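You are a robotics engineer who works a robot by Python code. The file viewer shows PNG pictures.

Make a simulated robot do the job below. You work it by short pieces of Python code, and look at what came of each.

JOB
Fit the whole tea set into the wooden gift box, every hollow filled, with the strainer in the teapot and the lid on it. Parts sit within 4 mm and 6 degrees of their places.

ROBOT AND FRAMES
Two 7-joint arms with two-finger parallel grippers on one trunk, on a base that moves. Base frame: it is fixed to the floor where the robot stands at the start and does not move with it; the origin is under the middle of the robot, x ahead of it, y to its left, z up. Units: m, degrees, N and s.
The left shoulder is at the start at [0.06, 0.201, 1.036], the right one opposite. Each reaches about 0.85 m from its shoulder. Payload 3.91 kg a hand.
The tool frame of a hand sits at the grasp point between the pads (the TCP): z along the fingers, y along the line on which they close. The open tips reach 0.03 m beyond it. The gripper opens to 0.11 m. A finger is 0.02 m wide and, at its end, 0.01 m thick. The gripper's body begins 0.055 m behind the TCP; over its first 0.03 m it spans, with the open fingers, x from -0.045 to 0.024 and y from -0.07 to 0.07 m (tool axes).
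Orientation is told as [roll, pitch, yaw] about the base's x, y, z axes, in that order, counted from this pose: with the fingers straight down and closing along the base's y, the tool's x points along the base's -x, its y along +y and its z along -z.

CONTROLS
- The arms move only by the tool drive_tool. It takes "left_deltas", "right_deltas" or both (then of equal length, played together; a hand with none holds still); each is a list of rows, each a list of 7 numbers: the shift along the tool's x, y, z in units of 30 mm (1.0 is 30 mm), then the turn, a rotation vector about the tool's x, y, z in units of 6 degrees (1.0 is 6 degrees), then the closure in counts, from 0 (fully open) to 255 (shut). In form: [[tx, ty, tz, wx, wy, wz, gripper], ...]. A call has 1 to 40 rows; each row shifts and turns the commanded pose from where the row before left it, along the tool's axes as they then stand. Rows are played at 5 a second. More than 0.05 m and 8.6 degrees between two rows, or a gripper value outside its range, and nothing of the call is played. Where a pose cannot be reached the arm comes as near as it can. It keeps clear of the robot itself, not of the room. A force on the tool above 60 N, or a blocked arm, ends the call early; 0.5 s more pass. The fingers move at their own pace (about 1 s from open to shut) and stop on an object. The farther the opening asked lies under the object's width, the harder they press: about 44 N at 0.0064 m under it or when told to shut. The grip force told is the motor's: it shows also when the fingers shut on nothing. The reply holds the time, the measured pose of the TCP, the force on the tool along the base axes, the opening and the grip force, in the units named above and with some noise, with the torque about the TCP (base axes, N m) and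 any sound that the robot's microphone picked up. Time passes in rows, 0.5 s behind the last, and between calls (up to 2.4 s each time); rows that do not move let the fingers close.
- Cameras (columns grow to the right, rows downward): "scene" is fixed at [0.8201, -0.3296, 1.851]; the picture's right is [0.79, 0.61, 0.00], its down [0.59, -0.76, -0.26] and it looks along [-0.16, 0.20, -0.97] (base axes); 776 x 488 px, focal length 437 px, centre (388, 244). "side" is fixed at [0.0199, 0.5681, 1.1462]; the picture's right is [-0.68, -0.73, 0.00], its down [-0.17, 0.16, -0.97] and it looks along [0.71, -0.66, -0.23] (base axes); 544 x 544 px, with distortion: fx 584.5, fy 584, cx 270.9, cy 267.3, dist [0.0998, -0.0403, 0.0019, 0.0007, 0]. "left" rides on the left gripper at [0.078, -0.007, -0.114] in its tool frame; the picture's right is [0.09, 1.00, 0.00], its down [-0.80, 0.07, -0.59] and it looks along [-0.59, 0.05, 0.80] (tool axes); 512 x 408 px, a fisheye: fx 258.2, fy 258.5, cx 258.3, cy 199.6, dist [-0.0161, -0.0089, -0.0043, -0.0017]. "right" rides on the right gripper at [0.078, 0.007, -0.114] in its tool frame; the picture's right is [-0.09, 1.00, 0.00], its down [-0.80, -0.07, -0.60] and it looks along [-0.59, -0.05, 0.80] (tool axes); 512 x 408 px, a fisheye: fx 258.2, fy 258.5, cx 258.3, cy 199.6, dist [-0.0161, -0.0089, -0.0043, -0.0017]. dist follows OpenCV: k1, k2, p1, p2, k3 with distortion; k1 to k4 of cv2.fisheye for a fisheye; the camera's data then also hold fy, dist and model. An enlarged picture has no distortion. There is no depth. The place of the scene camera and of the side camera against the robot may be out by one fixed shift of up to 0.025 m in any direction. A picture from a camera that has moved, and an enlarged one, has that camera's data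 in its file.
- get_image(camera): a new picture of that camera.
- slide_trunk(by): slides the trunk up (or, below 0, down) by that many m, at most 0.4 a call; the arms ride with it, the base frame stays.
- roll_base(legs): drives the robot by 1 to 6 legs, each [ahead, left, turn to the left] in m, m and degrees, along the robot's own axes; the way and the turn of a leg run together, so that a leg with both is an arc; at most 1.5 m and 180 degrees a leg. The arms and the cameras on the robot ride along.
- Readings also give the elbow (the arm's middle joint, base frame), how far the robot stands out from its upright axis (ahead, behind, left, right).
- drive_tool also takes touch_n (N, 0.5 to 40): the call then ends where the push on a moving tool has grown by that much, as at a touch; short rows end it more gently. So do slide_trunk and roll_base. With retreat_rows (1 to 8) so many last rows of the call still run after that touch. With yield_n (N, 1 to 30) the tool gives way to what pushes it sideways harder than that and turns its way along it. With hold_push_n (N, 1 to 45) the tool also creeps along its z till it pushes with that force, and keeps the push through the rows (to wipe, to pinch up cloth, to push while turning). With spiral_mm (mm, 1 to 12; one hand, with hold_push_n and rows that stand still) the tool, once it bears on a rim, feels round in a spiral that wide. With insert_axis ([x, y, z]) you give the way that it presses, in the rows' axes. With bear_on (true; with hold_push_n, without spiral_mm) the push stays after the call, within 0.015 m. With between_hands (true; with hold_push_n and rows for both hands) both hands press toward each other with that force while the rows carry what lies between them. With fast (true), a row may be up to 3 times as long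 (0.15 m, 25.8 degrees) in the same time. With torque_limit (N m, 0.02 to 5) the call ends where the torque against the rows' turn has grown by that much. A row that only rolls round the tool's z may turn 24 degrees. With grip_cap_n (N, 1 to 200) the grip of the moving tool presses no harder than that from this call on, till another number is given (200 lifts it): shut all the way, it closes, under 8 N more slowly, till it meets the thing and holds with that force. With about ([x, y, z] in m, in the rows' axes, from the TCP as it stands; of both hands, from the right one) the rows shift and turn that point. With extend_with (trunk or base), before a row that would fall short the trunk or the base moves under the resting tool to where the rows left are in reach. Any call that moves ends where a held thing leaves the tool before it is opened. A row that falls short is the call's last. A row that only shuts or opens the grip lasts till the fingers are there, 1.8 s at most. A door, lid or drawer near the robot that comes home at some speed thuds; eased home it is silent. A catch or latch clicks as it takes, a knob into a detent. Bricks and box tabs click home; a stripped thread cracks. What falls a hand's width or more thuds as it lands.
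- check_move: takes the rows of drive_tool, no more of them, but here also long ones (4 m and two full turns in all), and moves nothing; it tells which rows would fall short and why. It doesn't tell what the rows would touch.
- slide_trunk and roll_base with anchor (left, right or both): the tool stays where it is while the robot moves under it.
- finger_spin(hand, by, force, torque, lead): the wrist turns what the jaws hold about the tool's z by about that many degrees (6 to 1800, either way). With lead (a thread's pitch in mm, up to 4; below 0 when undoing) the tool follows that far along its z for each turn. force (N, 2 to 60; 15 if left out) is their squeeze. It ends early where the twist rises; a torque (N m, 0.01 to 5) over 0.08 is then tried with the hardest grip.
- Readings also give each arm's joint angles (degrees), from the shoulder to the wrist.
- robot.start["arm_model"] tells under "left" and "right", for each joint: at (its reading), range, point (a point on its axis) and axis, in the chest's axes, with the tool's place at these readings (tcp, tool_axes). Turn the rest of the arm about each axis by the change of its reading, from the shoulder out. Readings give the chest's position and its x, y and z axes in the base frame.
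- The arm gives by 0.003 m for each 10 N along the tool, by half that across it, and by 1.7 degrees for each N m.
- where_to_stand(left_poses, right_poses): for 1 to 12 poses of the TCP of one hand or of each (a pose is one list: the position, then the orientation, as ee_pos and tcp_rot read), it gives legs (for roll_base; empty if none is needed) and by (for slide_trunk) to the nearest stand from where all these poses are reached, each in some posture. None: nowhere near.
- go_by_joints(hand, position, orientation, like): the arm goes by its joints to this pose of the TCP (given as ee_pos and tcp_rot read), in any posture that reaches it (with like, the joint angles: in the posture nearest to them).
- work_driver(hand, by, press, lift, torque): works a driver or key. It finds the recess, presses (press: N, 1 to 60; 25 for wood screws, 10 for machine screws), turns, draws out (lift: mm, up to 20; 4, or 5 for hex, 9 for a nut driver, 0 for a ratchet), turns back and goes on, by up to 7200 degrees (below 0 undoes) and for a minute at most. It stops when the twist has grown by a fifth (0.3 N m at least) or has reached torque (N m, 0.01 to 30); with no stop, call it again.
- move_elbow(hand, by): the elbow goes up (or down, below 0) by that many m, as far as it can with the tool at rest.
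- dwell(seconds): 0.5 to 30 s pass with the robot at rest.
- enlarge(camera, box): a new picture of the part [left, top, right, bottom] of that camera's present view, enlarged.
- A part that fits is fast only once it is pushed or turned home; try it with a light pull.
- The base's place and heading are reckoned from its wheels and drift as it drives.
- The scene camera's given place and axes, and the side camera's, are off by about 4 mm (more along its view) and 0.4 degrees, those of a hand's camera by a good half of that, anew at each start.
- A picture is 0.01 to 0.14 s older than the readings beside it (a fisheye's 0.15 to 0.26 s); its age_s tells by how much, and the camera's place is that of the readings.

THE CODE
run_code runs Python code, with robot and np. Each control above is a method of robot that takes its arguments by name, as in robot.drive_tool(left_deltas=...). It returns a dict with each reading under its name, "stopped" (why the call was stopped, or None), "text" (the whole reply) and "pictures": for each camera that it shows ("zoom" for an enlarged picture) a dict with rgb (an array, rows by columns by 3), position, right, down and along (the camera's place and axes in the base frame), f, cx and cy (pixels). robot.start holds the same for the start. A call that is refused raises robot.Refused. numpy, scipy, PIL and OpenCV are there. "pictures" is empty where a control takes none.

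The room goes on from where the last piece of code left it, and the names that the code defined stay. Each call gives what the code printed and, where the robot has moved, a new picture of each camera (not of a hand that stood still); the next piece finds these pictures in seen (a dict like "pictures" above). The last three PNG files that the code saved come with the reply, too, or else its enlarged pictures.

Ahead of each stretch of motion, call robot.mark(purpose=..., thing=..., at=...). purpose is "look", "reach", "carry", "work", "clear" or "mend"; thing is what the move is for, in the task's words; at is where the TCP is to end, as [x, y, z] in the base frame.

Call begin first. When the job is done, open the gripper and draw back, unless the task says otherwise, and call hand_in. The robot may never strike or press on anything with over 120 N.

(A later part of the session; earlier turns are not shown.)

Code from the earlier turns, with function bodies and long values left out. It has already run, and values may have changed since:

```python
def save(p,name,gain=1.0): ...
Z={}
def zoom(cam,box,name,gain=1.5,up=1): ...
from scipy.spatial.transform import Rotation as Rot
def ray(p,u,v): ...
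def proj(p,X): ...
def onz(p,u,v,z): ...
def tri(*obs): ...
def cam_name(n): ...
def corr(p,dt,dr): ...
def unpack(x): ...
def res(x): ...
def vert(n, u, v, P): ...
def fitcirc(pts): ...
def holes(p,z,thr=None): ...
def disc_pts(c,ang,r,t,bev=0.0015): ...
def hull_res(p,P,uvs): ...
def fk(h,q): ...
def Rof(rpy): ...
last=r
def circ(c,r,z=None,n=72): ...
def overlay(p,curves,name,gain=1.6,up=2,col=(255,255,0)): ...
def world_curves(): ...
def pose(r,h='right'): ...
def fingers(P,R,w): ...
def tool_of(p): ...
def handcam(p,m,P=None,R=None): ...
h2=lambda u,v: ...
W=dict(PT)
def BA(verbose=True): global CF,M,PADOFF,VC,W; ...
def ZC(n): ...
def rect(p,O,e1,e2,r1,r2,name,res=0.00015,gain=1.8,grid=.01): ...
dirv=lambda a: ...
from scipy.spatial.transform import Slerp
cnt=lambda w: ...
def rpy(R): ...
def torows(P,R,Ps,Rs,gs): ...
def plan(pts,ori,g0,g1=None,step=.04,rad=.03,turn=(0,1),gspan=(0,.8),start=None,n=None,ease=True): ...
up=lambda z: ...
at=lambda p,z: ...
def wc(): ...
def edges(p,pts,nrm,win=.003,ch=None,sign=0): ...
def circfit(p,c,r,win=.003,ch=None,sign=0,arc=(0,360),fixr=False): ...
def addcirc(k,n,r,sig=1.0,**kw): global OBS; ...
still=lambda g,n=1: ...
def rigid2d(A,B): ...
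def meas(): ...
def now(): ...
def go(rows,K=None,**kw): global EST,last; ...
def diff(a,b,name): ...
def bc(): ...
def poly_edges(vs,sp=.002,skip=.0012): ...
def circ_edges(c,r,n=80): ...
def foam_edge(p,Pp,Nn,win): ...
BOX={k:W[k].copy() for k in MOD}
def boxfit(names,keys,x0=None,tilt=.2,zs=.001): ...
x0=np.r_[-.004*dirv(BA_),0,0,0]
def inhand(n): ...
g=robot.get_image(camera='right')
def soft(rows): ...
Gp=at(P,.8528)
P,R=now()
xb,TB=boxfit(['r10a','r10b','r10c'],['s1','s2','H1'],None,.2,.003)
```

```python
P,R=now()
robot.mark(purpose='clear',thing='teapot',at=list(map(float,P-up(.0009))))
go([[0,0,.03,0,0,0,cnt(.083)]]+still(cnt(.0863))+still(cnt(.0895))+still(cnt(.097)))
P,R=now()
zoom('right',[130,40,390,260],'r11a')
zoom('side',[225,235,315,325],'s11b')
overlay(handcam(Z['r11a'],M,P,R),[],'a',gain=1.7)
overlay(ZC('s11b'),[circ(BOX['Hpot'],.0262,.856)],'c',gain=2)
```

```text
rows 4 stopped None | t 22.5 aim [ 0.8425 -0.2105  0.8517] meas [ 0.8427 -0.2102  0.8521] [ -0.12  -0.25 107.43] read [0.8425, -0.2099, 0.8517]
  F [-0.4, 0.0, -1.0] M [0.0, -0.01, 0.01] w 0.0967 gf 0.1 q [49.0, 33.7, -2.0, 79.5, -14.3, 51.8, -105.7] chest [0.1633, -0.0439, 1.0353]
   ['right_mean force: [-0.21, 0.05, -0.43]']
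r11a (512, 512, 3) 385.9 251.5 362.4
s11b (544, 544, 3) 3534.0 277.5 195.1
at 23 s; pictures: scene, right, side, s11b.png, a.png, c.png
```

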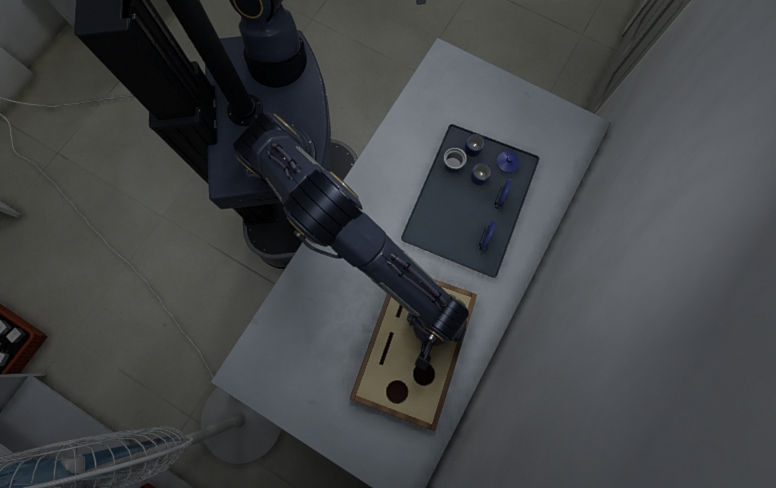

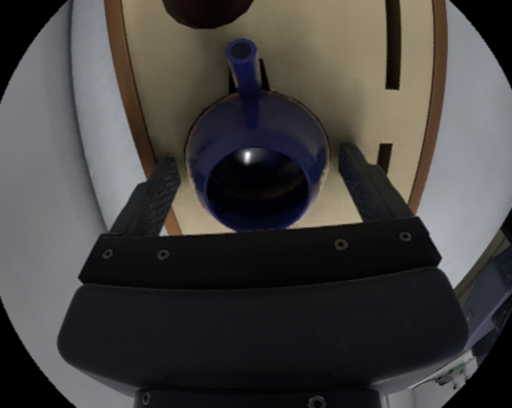

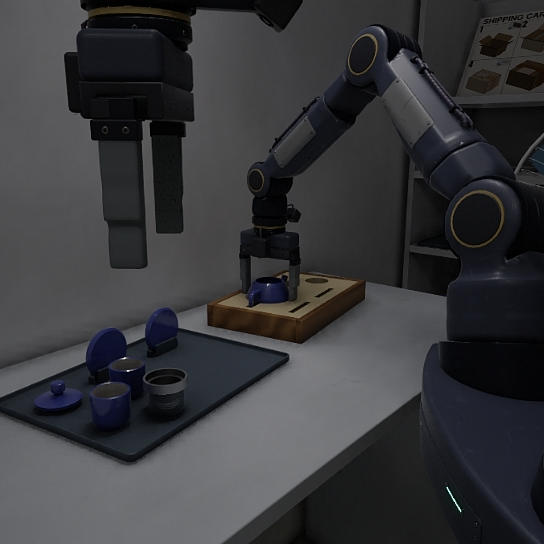

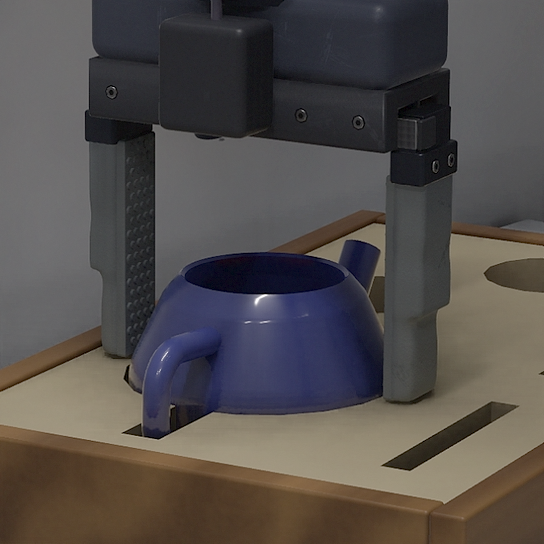

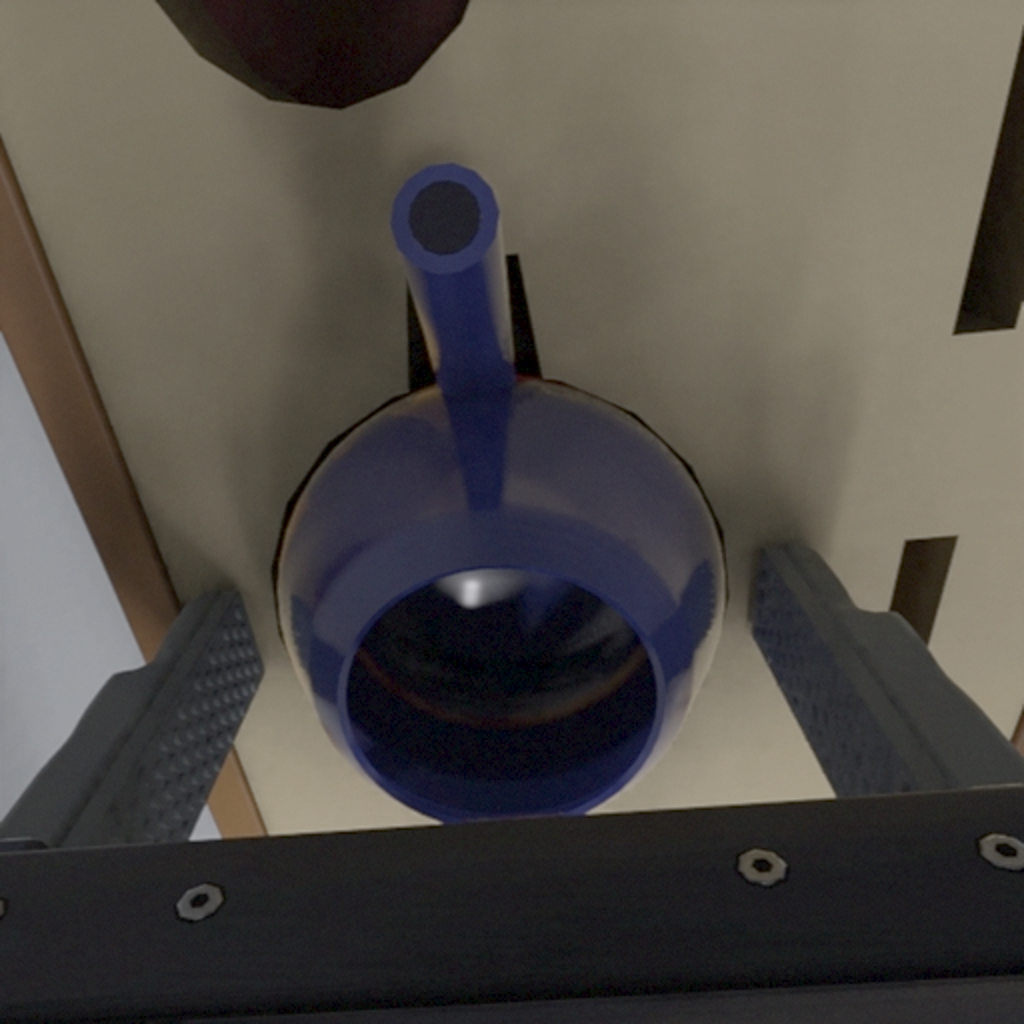

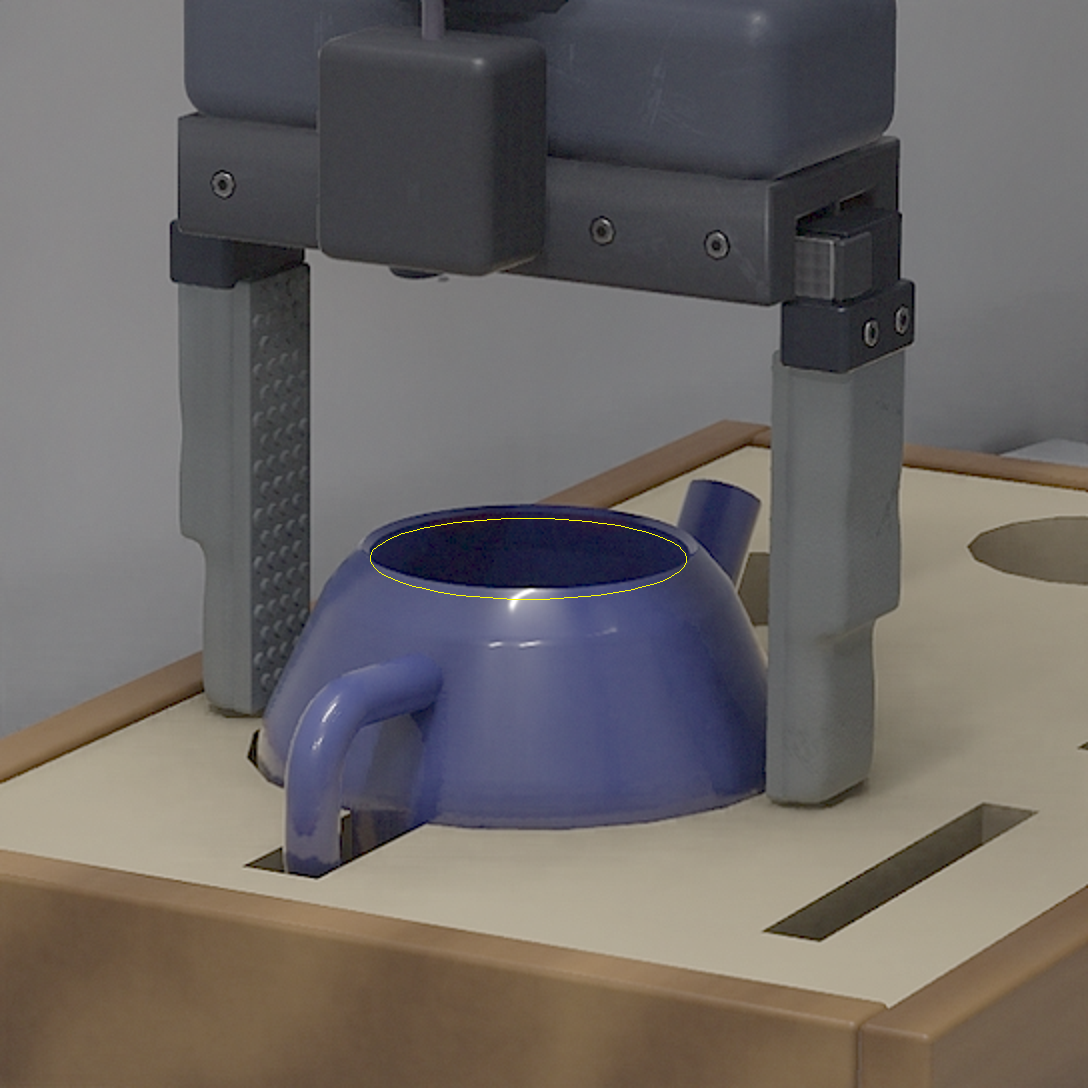

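```python
P,R=now();POT_TCP=P.copy()
c=circfit(handcam(Z['r11a'],M,P,R),P+up(.0045),.0262,sign=1,ch=[-.3,-.3,1],win=.0015);print(c,c[0]-P)
G=at(W['str'],.8535)
robot.mark(purpose='reach',thing='strainer',at=list(map(float,G)))
go(soft(plan([at(P,.945),at(G,.945),at(G,.885)],128,cnt(.097),cnt(.071),rad=[.05,.045],turn=(.15,.85),gspan=(.2,.6))))
def HC(n): return handcam(Z[n],M,*now())
def fing(): return fingers(*now(),last['right_gripper_width']+2*PADOFF)
def zfit(p,c,rtrue,**kw):
    """circle of known radius: place and height from one picture"""
    c=np.array(c,float)
    for i in range(2):
        c,r_,e,N=circfit(p,c,rtrue,**kw);c=p['position']+(c-p['position'])*rtrue/r_
    return c,e,N
P,R=now()
zoom('right',[160,70,360,240],'r12a');overlay(HC('r12a'),wc()+fing(),'a')
c=circfit(HC('r12a'),W['str'],.029,sign=-1,win=.003);print(c,R.T@(c[0]-P))
c=zfit(HC('r12a'),W['str'],.02907,sign=-1,win=.003);print(c,R.T@(c[0]-P))
zoom('side',[100,310,230,430],'s12a');overlay(ZC('s12a'),wc()[:3]+fing(),'b',gain=2)
zoom('scene',[400,285,470,360],'t12a');overlay(ZC('t12a'),[circ(BOX['Hpot'],.0262,.8577)],'c')
print(circfit(ZC('t12a'),at(BOX['Hpot'],.8577),.0262,sign=1,ch=[-.3,-.3,1]),BOX['Hpot'])
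```

```text
(array([ 0.8422, -0.2103,  0.8564]), np.float64(0.02612), 0.14, 73) [-0.0003  0.0001  0.0045]
rows 18 stopped None | t 26.3 aim [0.6378 0.1705 0.885 ] meas [0.637  0.1713 0.8863] [  0.07  -0.02 127.8 ] read [0.6363, 0.172, 0.8864]
  F [0.1, -0.2, 0.4] M [0.01, -0.02, -0.01] w 0.0704 gf 0.1 q [0.7, 38.1, 7.7, 96.9, -32.1, 52.0, -55.8] chest [0.1624, -0.0426, 1.0352]
r12a (512, 512, 3) 563.7 251.0 374.8
(array([0.6397, 0.1684, 0.8326]), np.float64(0.02829), 0.04, 90) [ 0.0035 -0.0004  0.0532]
(array([0.6387, 0.1701, 0.8281]), 0.04, 90) [ 0.0015 -0.0006  0.0576]
s12a (544, 544, 3) 2465.0 714.9 -157.5
t12a (488, 776, 3) 2844.7 82.2 -266.8
(array([ 0.8407, -0.2096,  0.8577]), np.float64(0.02635), 0.07, 90) [ 0.8411 -0.2091  0.8233]
at 26 s; pictures: scene, right, side, b.png, t12a.png, c.png
```

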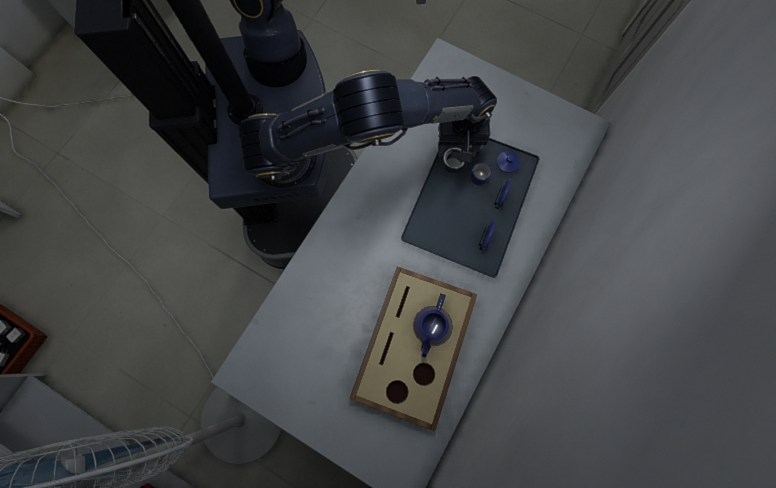

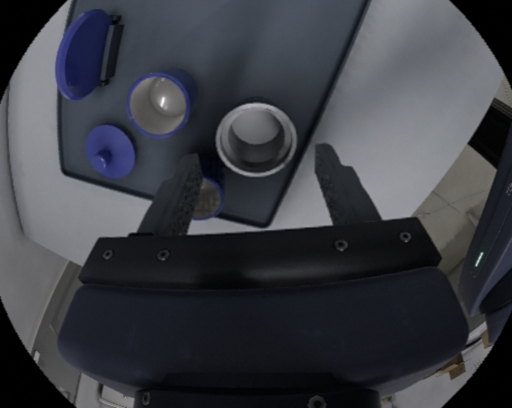

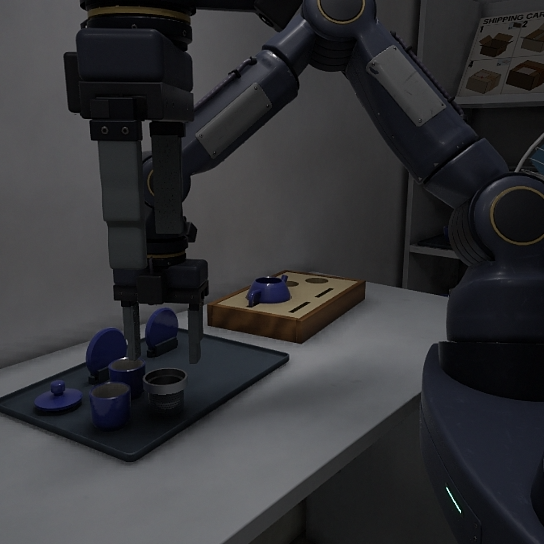

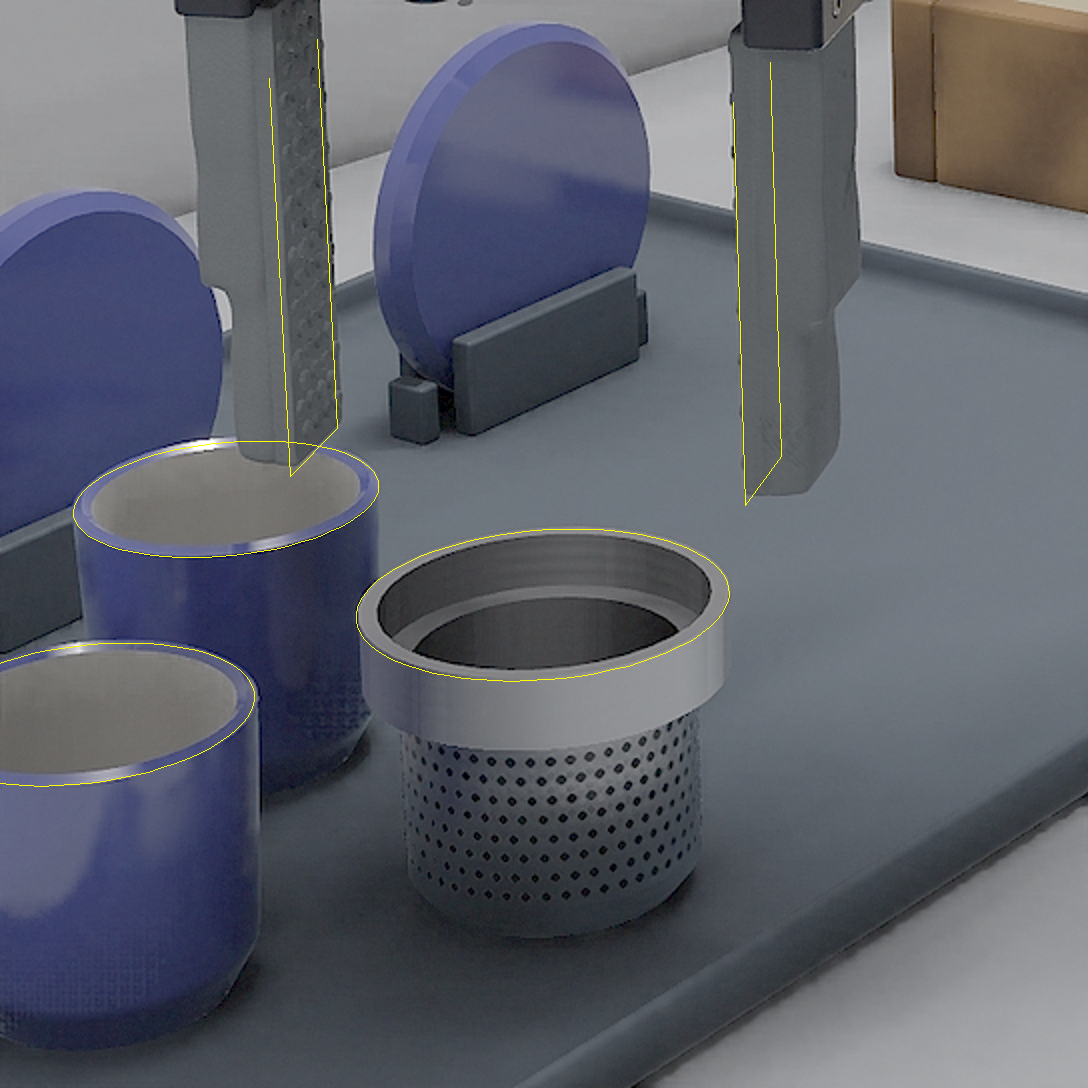

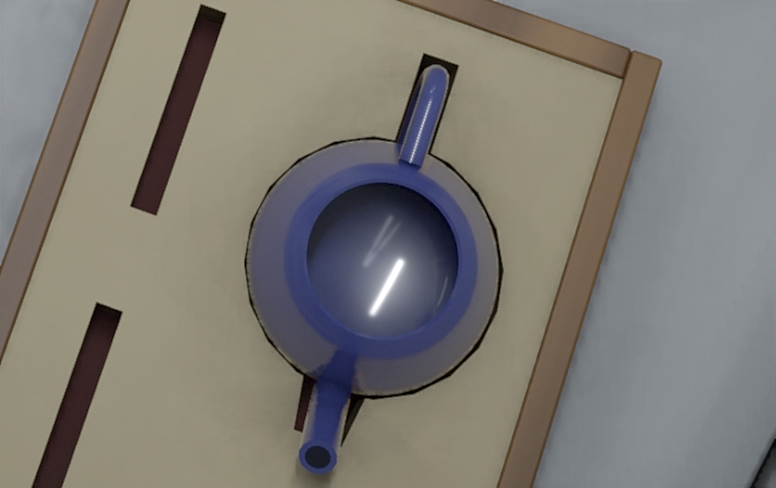

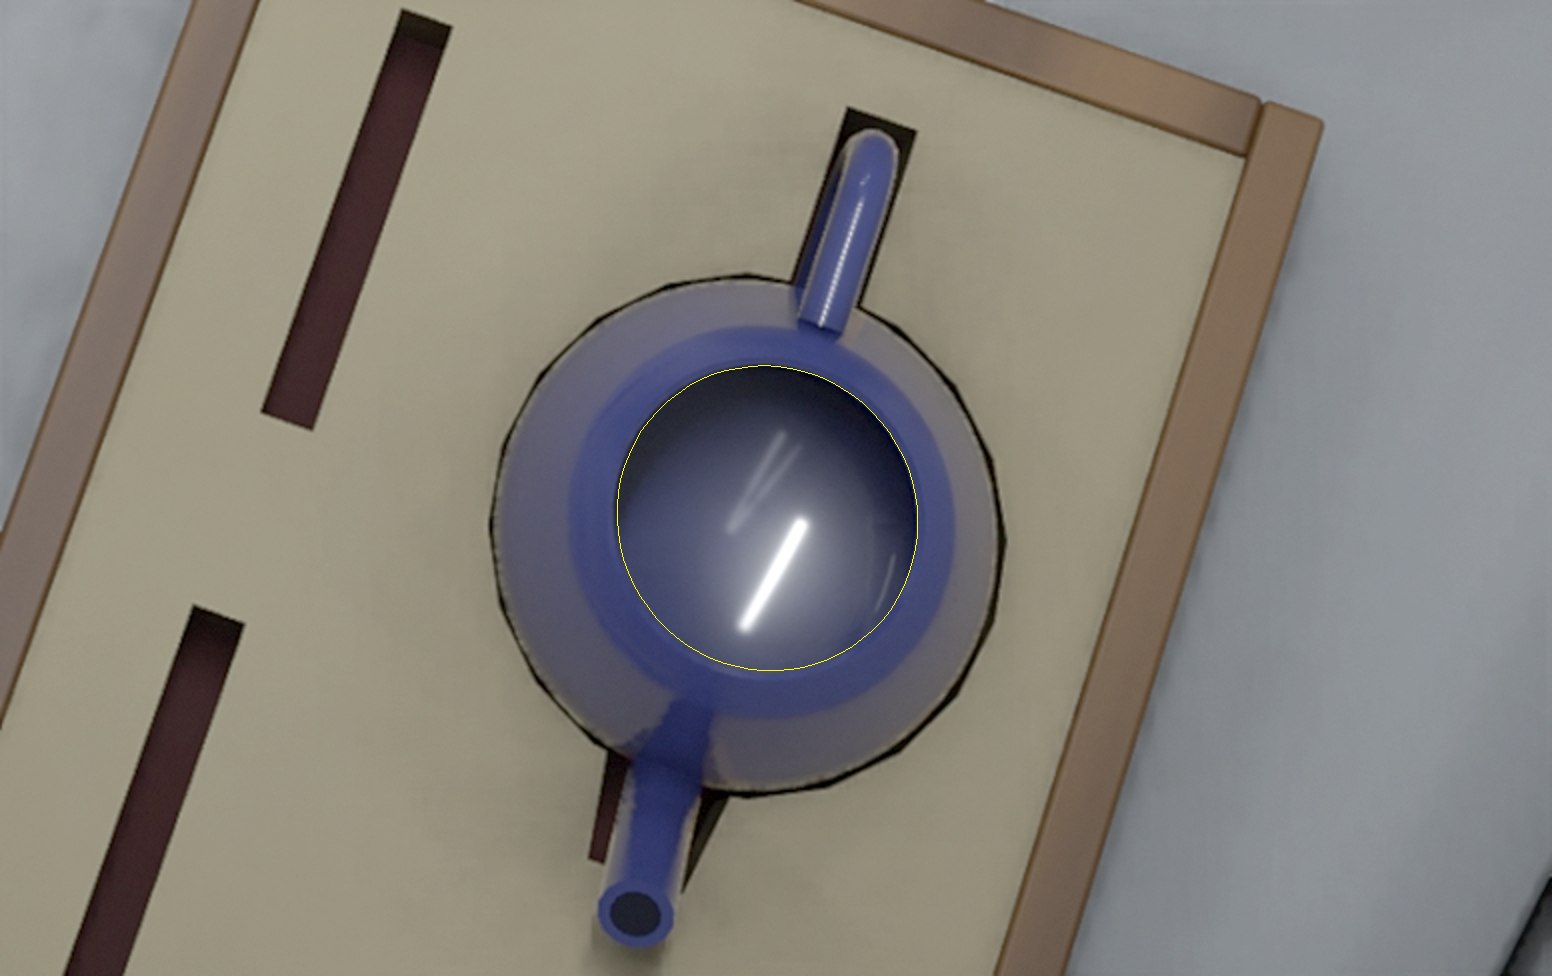

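```python
P,R=now();G=at(P+R@[.0015,-.0006,0],.8525)
robot.mark(purpose='reach',thing='strainer',at=list(map(float,G)))
go(plan([G],128,cnt(.071),step=.015)+still(255),grip_cap_n=22)
P,R=now()
zoom('right',[160,70,360,240],'r13a');overlay(HC('r13a'),fing(),'a')
c=zfit(HC('r13a'),P-up(.021),.02907,sign=-1,win=.003);print(c,R.T@(c[0]-P));str_in=R.T@(c[0]-P)
zoom('side',[100,310,230,430],'s13a');overlay(ZC('s13a'),wc()[2:3]+fing(),'b',gain=2)
```

```text
rows 5 stopped None | t 28.5 aim [0.6387 0.1701 0.8525] meas [0.6387 0.1705 0.8531] [  0.07   0.09 127.99] read [0.6388, 0.1713, 0.8529]
  F [0.3, 0.7, 1.5] M [-0.03, 0.01, 0.01] w 0.0571 gf 20.3 q [1.4, 41.8, 6.3, 97.6, -34.0, 47.3, -55.0] chest [0.1623, -0.0427, 1.0352]
r13a (512, 512, 3) 563.7 251.0 374.8
(array([0.6387, 0.1702, 0.8319]), 0.04, 90) [0.0001 0.     0.0208]
s13a (544, 544, 3) 2465.0 714.9 -157.5
at 29 s; pictures: scene, right, side, a.png, s13a.png, b.png
```

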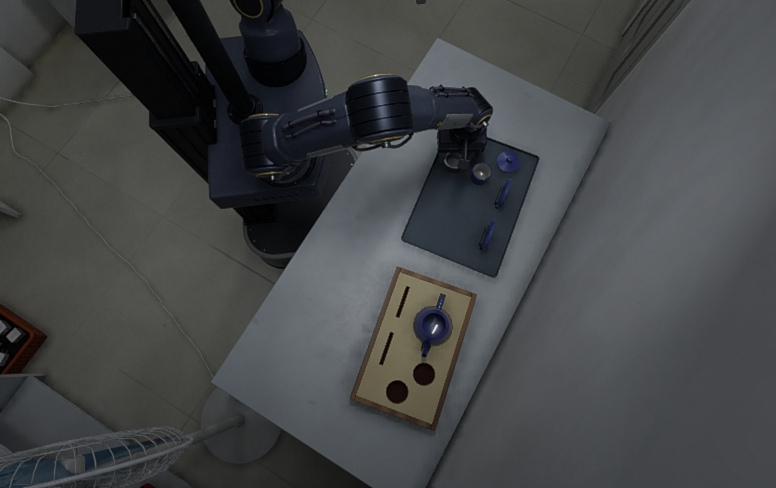

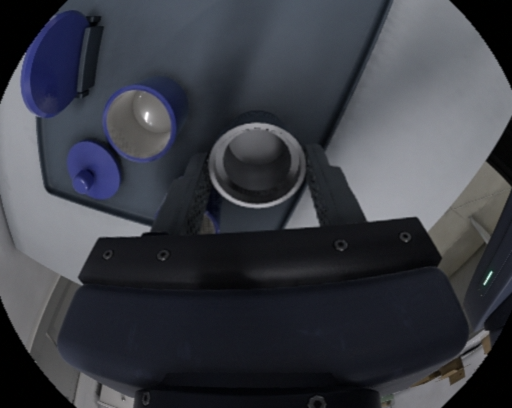

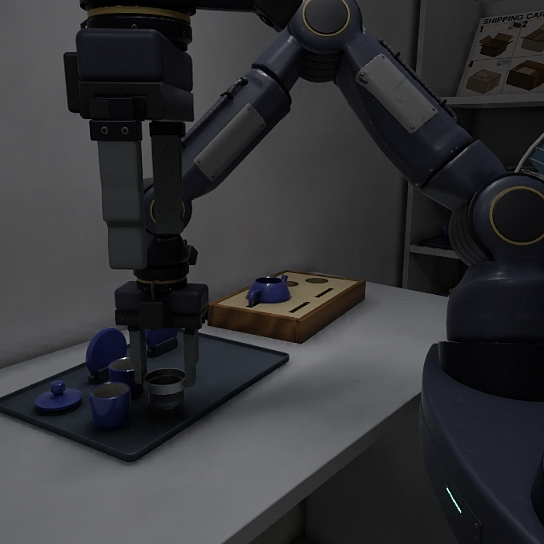

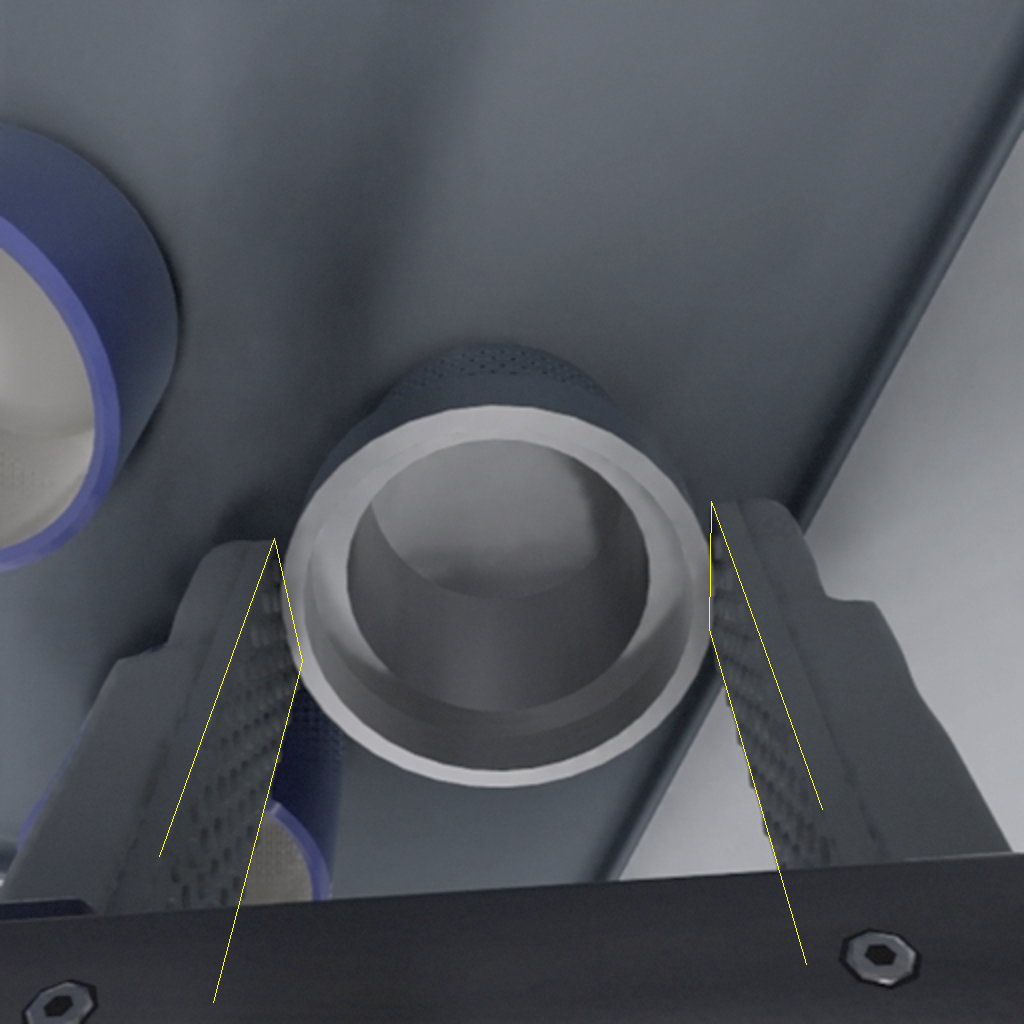

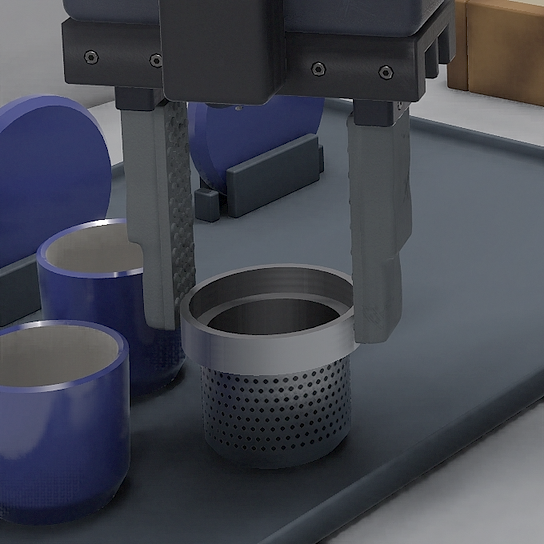

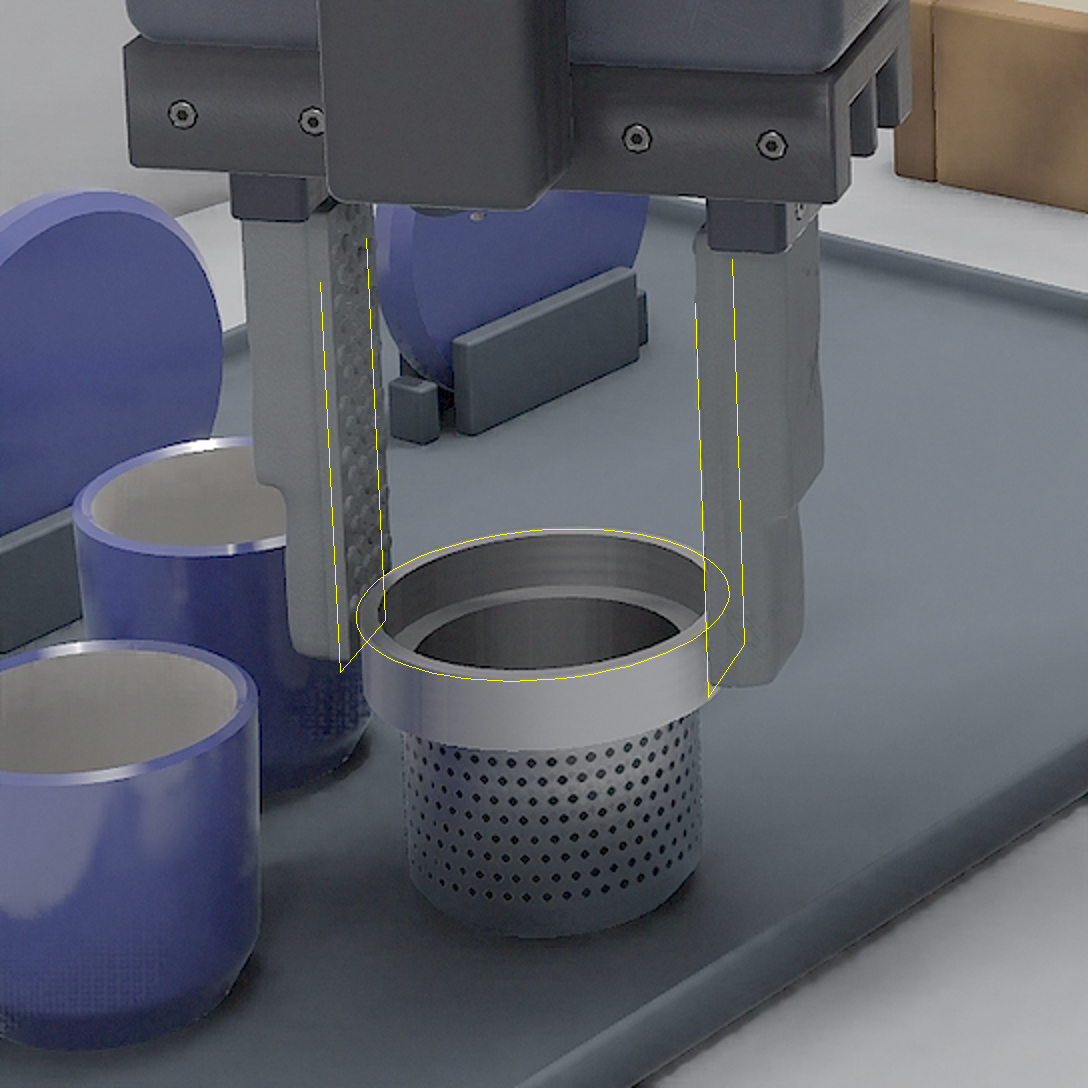

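```python
zoom('right',[55,125,135,210],'r13b');zoom('right',[90,65,200,175],'r13c')
LIDC=at(W['knob'],.7985)
overlay(HC('r13b'),[circ(LIDC,.0295),circ(W['knob'],.0088,.816),W['knob']],'d',gain=2)
print(circfit(HC('r13b'),LIDC,.0295,sign=-1,ch=[-.5,-.5,1]),circfit(HC('r13c'),W['cupB'],.022,sign=1,ch=[-1,-.3,1]),circfit(ZC('tcups'),W['cupB'],.022,sign=1,ch=[-1,-.3,1]),circfit(ZC('tcups'),W['cupA'],.022,sign=1,ch=[-1,-.3,1]))
P,R=now();G=np.array([.8422,-.2103,.8887])
robot.mark(purpose='carry',thing='strainer',at=list(map(float,G)))
go(soft(plan([at(P,.975),at(G,.98),at(G,.935)],128,255,rad=[.07,.04])))
P,R=now()
zoom('right',[160,70,360,240],'r14a');zoom('right',[270,0,440,200],'r14b');zoom('right',[195,0,350,110],'r14c')
c=zfit(HC('r14a'),P-up(.021),.02907,sign=-1,win=.003);print(c,R.T@(c[0]-P))
xb,TB=boxfit(['r14a','r14b','r14c'],['s1','s2','H1'],[.0013,-.001,-.003,0,0,0],.2,.003);potc=TB([.8407,-.2096,.8577]);print('  pot from TCP',potc-P)
overlay(HC('r14a'),[circ(potc,.0262)],'a',gain=1.8)
zoom('side',[225,215,315,305],'s14a');overlay(ZC('s14a'),[],'b',gain=2)
```

```text
r13b (512, 512, 3) 917.6 989.4 413.0
r13c (512, 512, 3) 777.6 691.1 569.7
(array([0.7504, 0.2623, 0.7985]), np.float64(0.02954), 0.1, 83) (array([0.7146, 0.1824, 0.8307]), np.float64(0.02186), 0.01, 90) (array([0.7134, 0.1833, 0.8307]), np.float64(0.022), 0.04, 90) (array([0.6541, 0.2412, 0.831 ]), np.float64(0.022), 0.05, 90)
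rows 18 stopped None | t 32.5 aim [ 0.8422 -0.2103  0.935 ] meas [ 0.8436 -0.212   0.9342] [  0.14   0.03 128.01] read [0.8441, -0.2115, 0.9344]
  F [0.1, 0.0, 0.5] M [-0.04, 0.02, -0.02] w 0.057 gf 19.8 q [47.2, 26.3, -1.1, 76.2, -14.3, 63.0, -126.4] chest [0.1625, -0.0434, 1.0345]
r14a (512, 512, 3) 563.7 251.0 374.8
r14b (512, 512, 3) 359.9 14.7 511.1
r14c (512, 512, 3) 625.3 204.2 703.5
(array([ 0.843 , -0.2112,  0.9134]), 0.07, 69) [-0.0001 -0.      0.0211]
boxfit n 321 med 0.07 mm  shift [ 1.4978 -0.5424 -0.332 ] rot [-0.009  -0.0283 -0.0975]
  pot from TCP [-0.0009  0.0012 -0.0772]
s14a (544, 544, 3) 3530.9 277.5 316.0
at 32 s; pictures: scene, right, side, a.png, s14a.png, b.png
```

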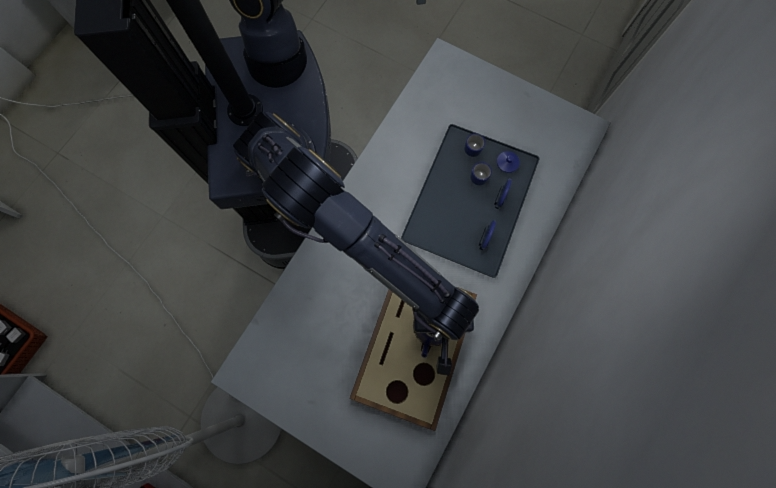

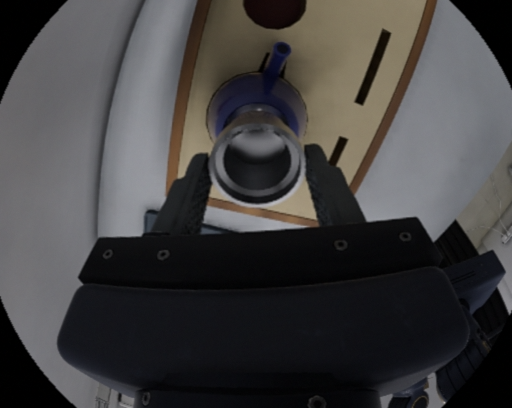

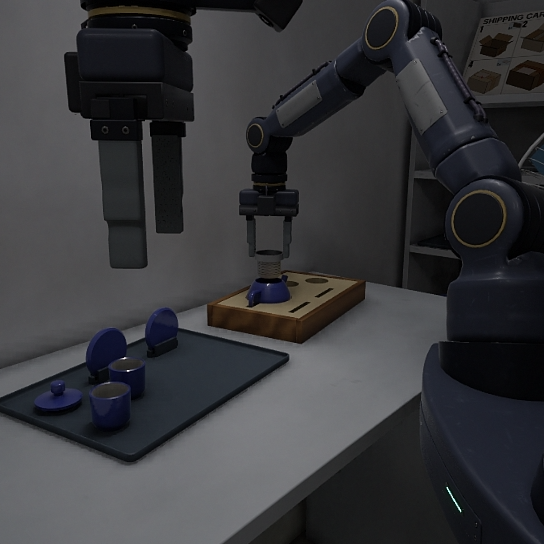

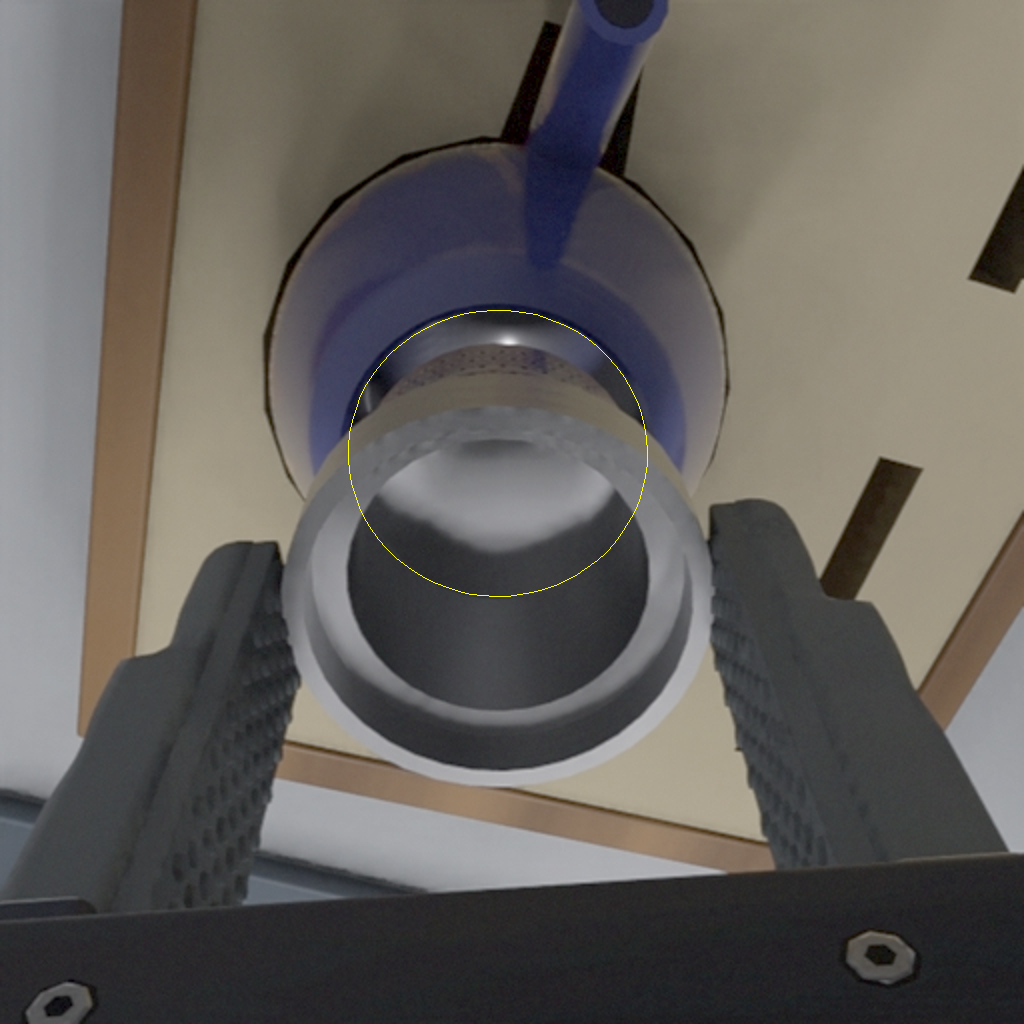

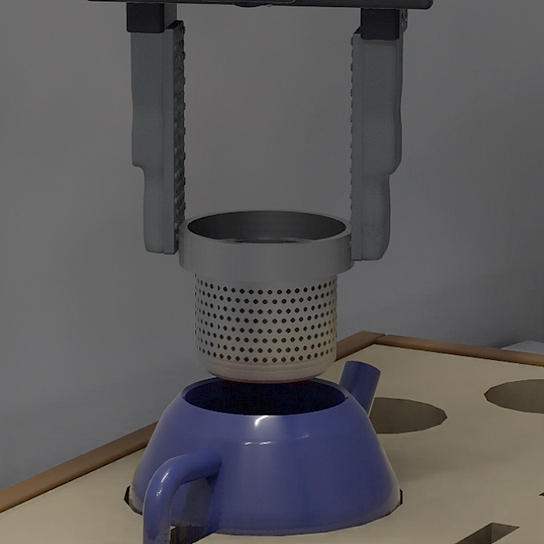

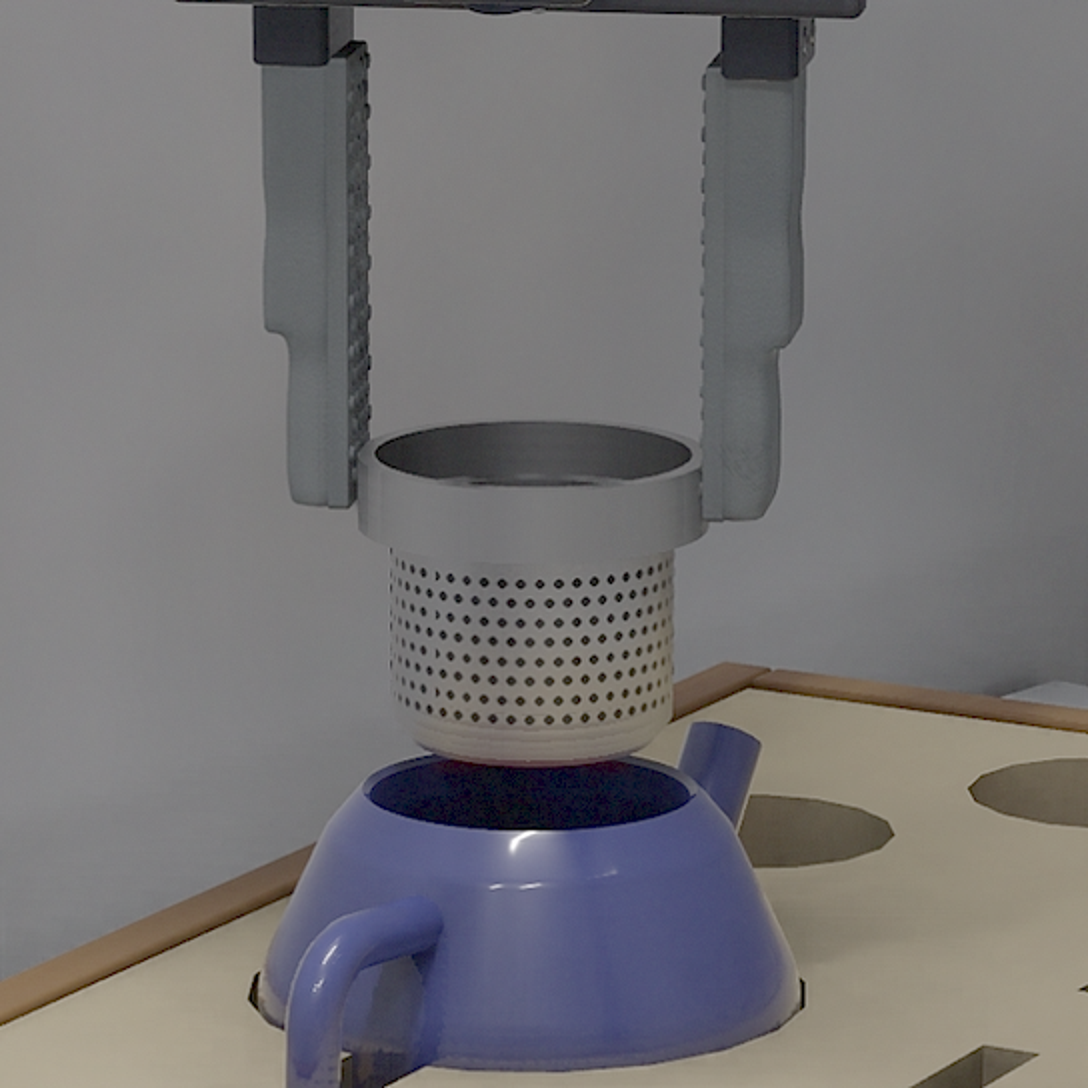

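```python
P,R=now();G=at(P+[-.0005,.0007,0],.8890)
robot.mark(purpose='carry',thing='strainer',at=list(map(float,G)))
def lower(G,ori=None,slow=.005,lead=.008):
    """steady descent, lateral correction at once, short rows at the end"""
    P,R=now();R1=R if ori is None else Rof([0,0,ori]);H=P[2]-G[2]
    ds=list(np.linspace(0,H-slow,int(np.ceil((H-slow)/.005))+1)[1:])+list(H-slow+slow*np.array([.45,.75,1]))
    sl=Slerp([0,1],Rot.from_matrix([R,R1]));u=[min(1,d/lead) for d in ds]
    return torows(P,R,[at(P+(G-P)*k,P[2]-d) for d,k in zip(ds,u)],sl(u).as_matrix(),[255]*len(ds))
go(lower(G),touch_n=3)
P,R=now()
zoom('right',[160,70,360,240],'r15a');overlay(HC('r15a'),[],'a',gain=1.8)
zoom('side',[225,225,315,315],'s15a');overlay(ZC('s15a'),[],'b',gain=2)
```

```text
rows 12 stopped None | t 35.1 aim [ 0.8425 -0.2106  0.889 ] meas [ 0.8429 -0.2103  0.8885] [  0.11  -0.1  128.02] read [0.8434, -0.2102, 0.8889]
  F [0.0, 0.0, -1.0] M [0.01, -0.02, 0.03] w 0.057 gf 19.6 q [48.2, 30.2, -1.4, 78.5, -14.6, 56.8, -126.0] chest [0.1625, -0.0434, 1.0345]
r15a (512, 512, 3) 563.7 251.0 374.8
s15a (544, 544, 3) 3534.0 277.5 255.7
at 35 s; pictures: scene, right, side, a.png, s15a.png, b.png
```

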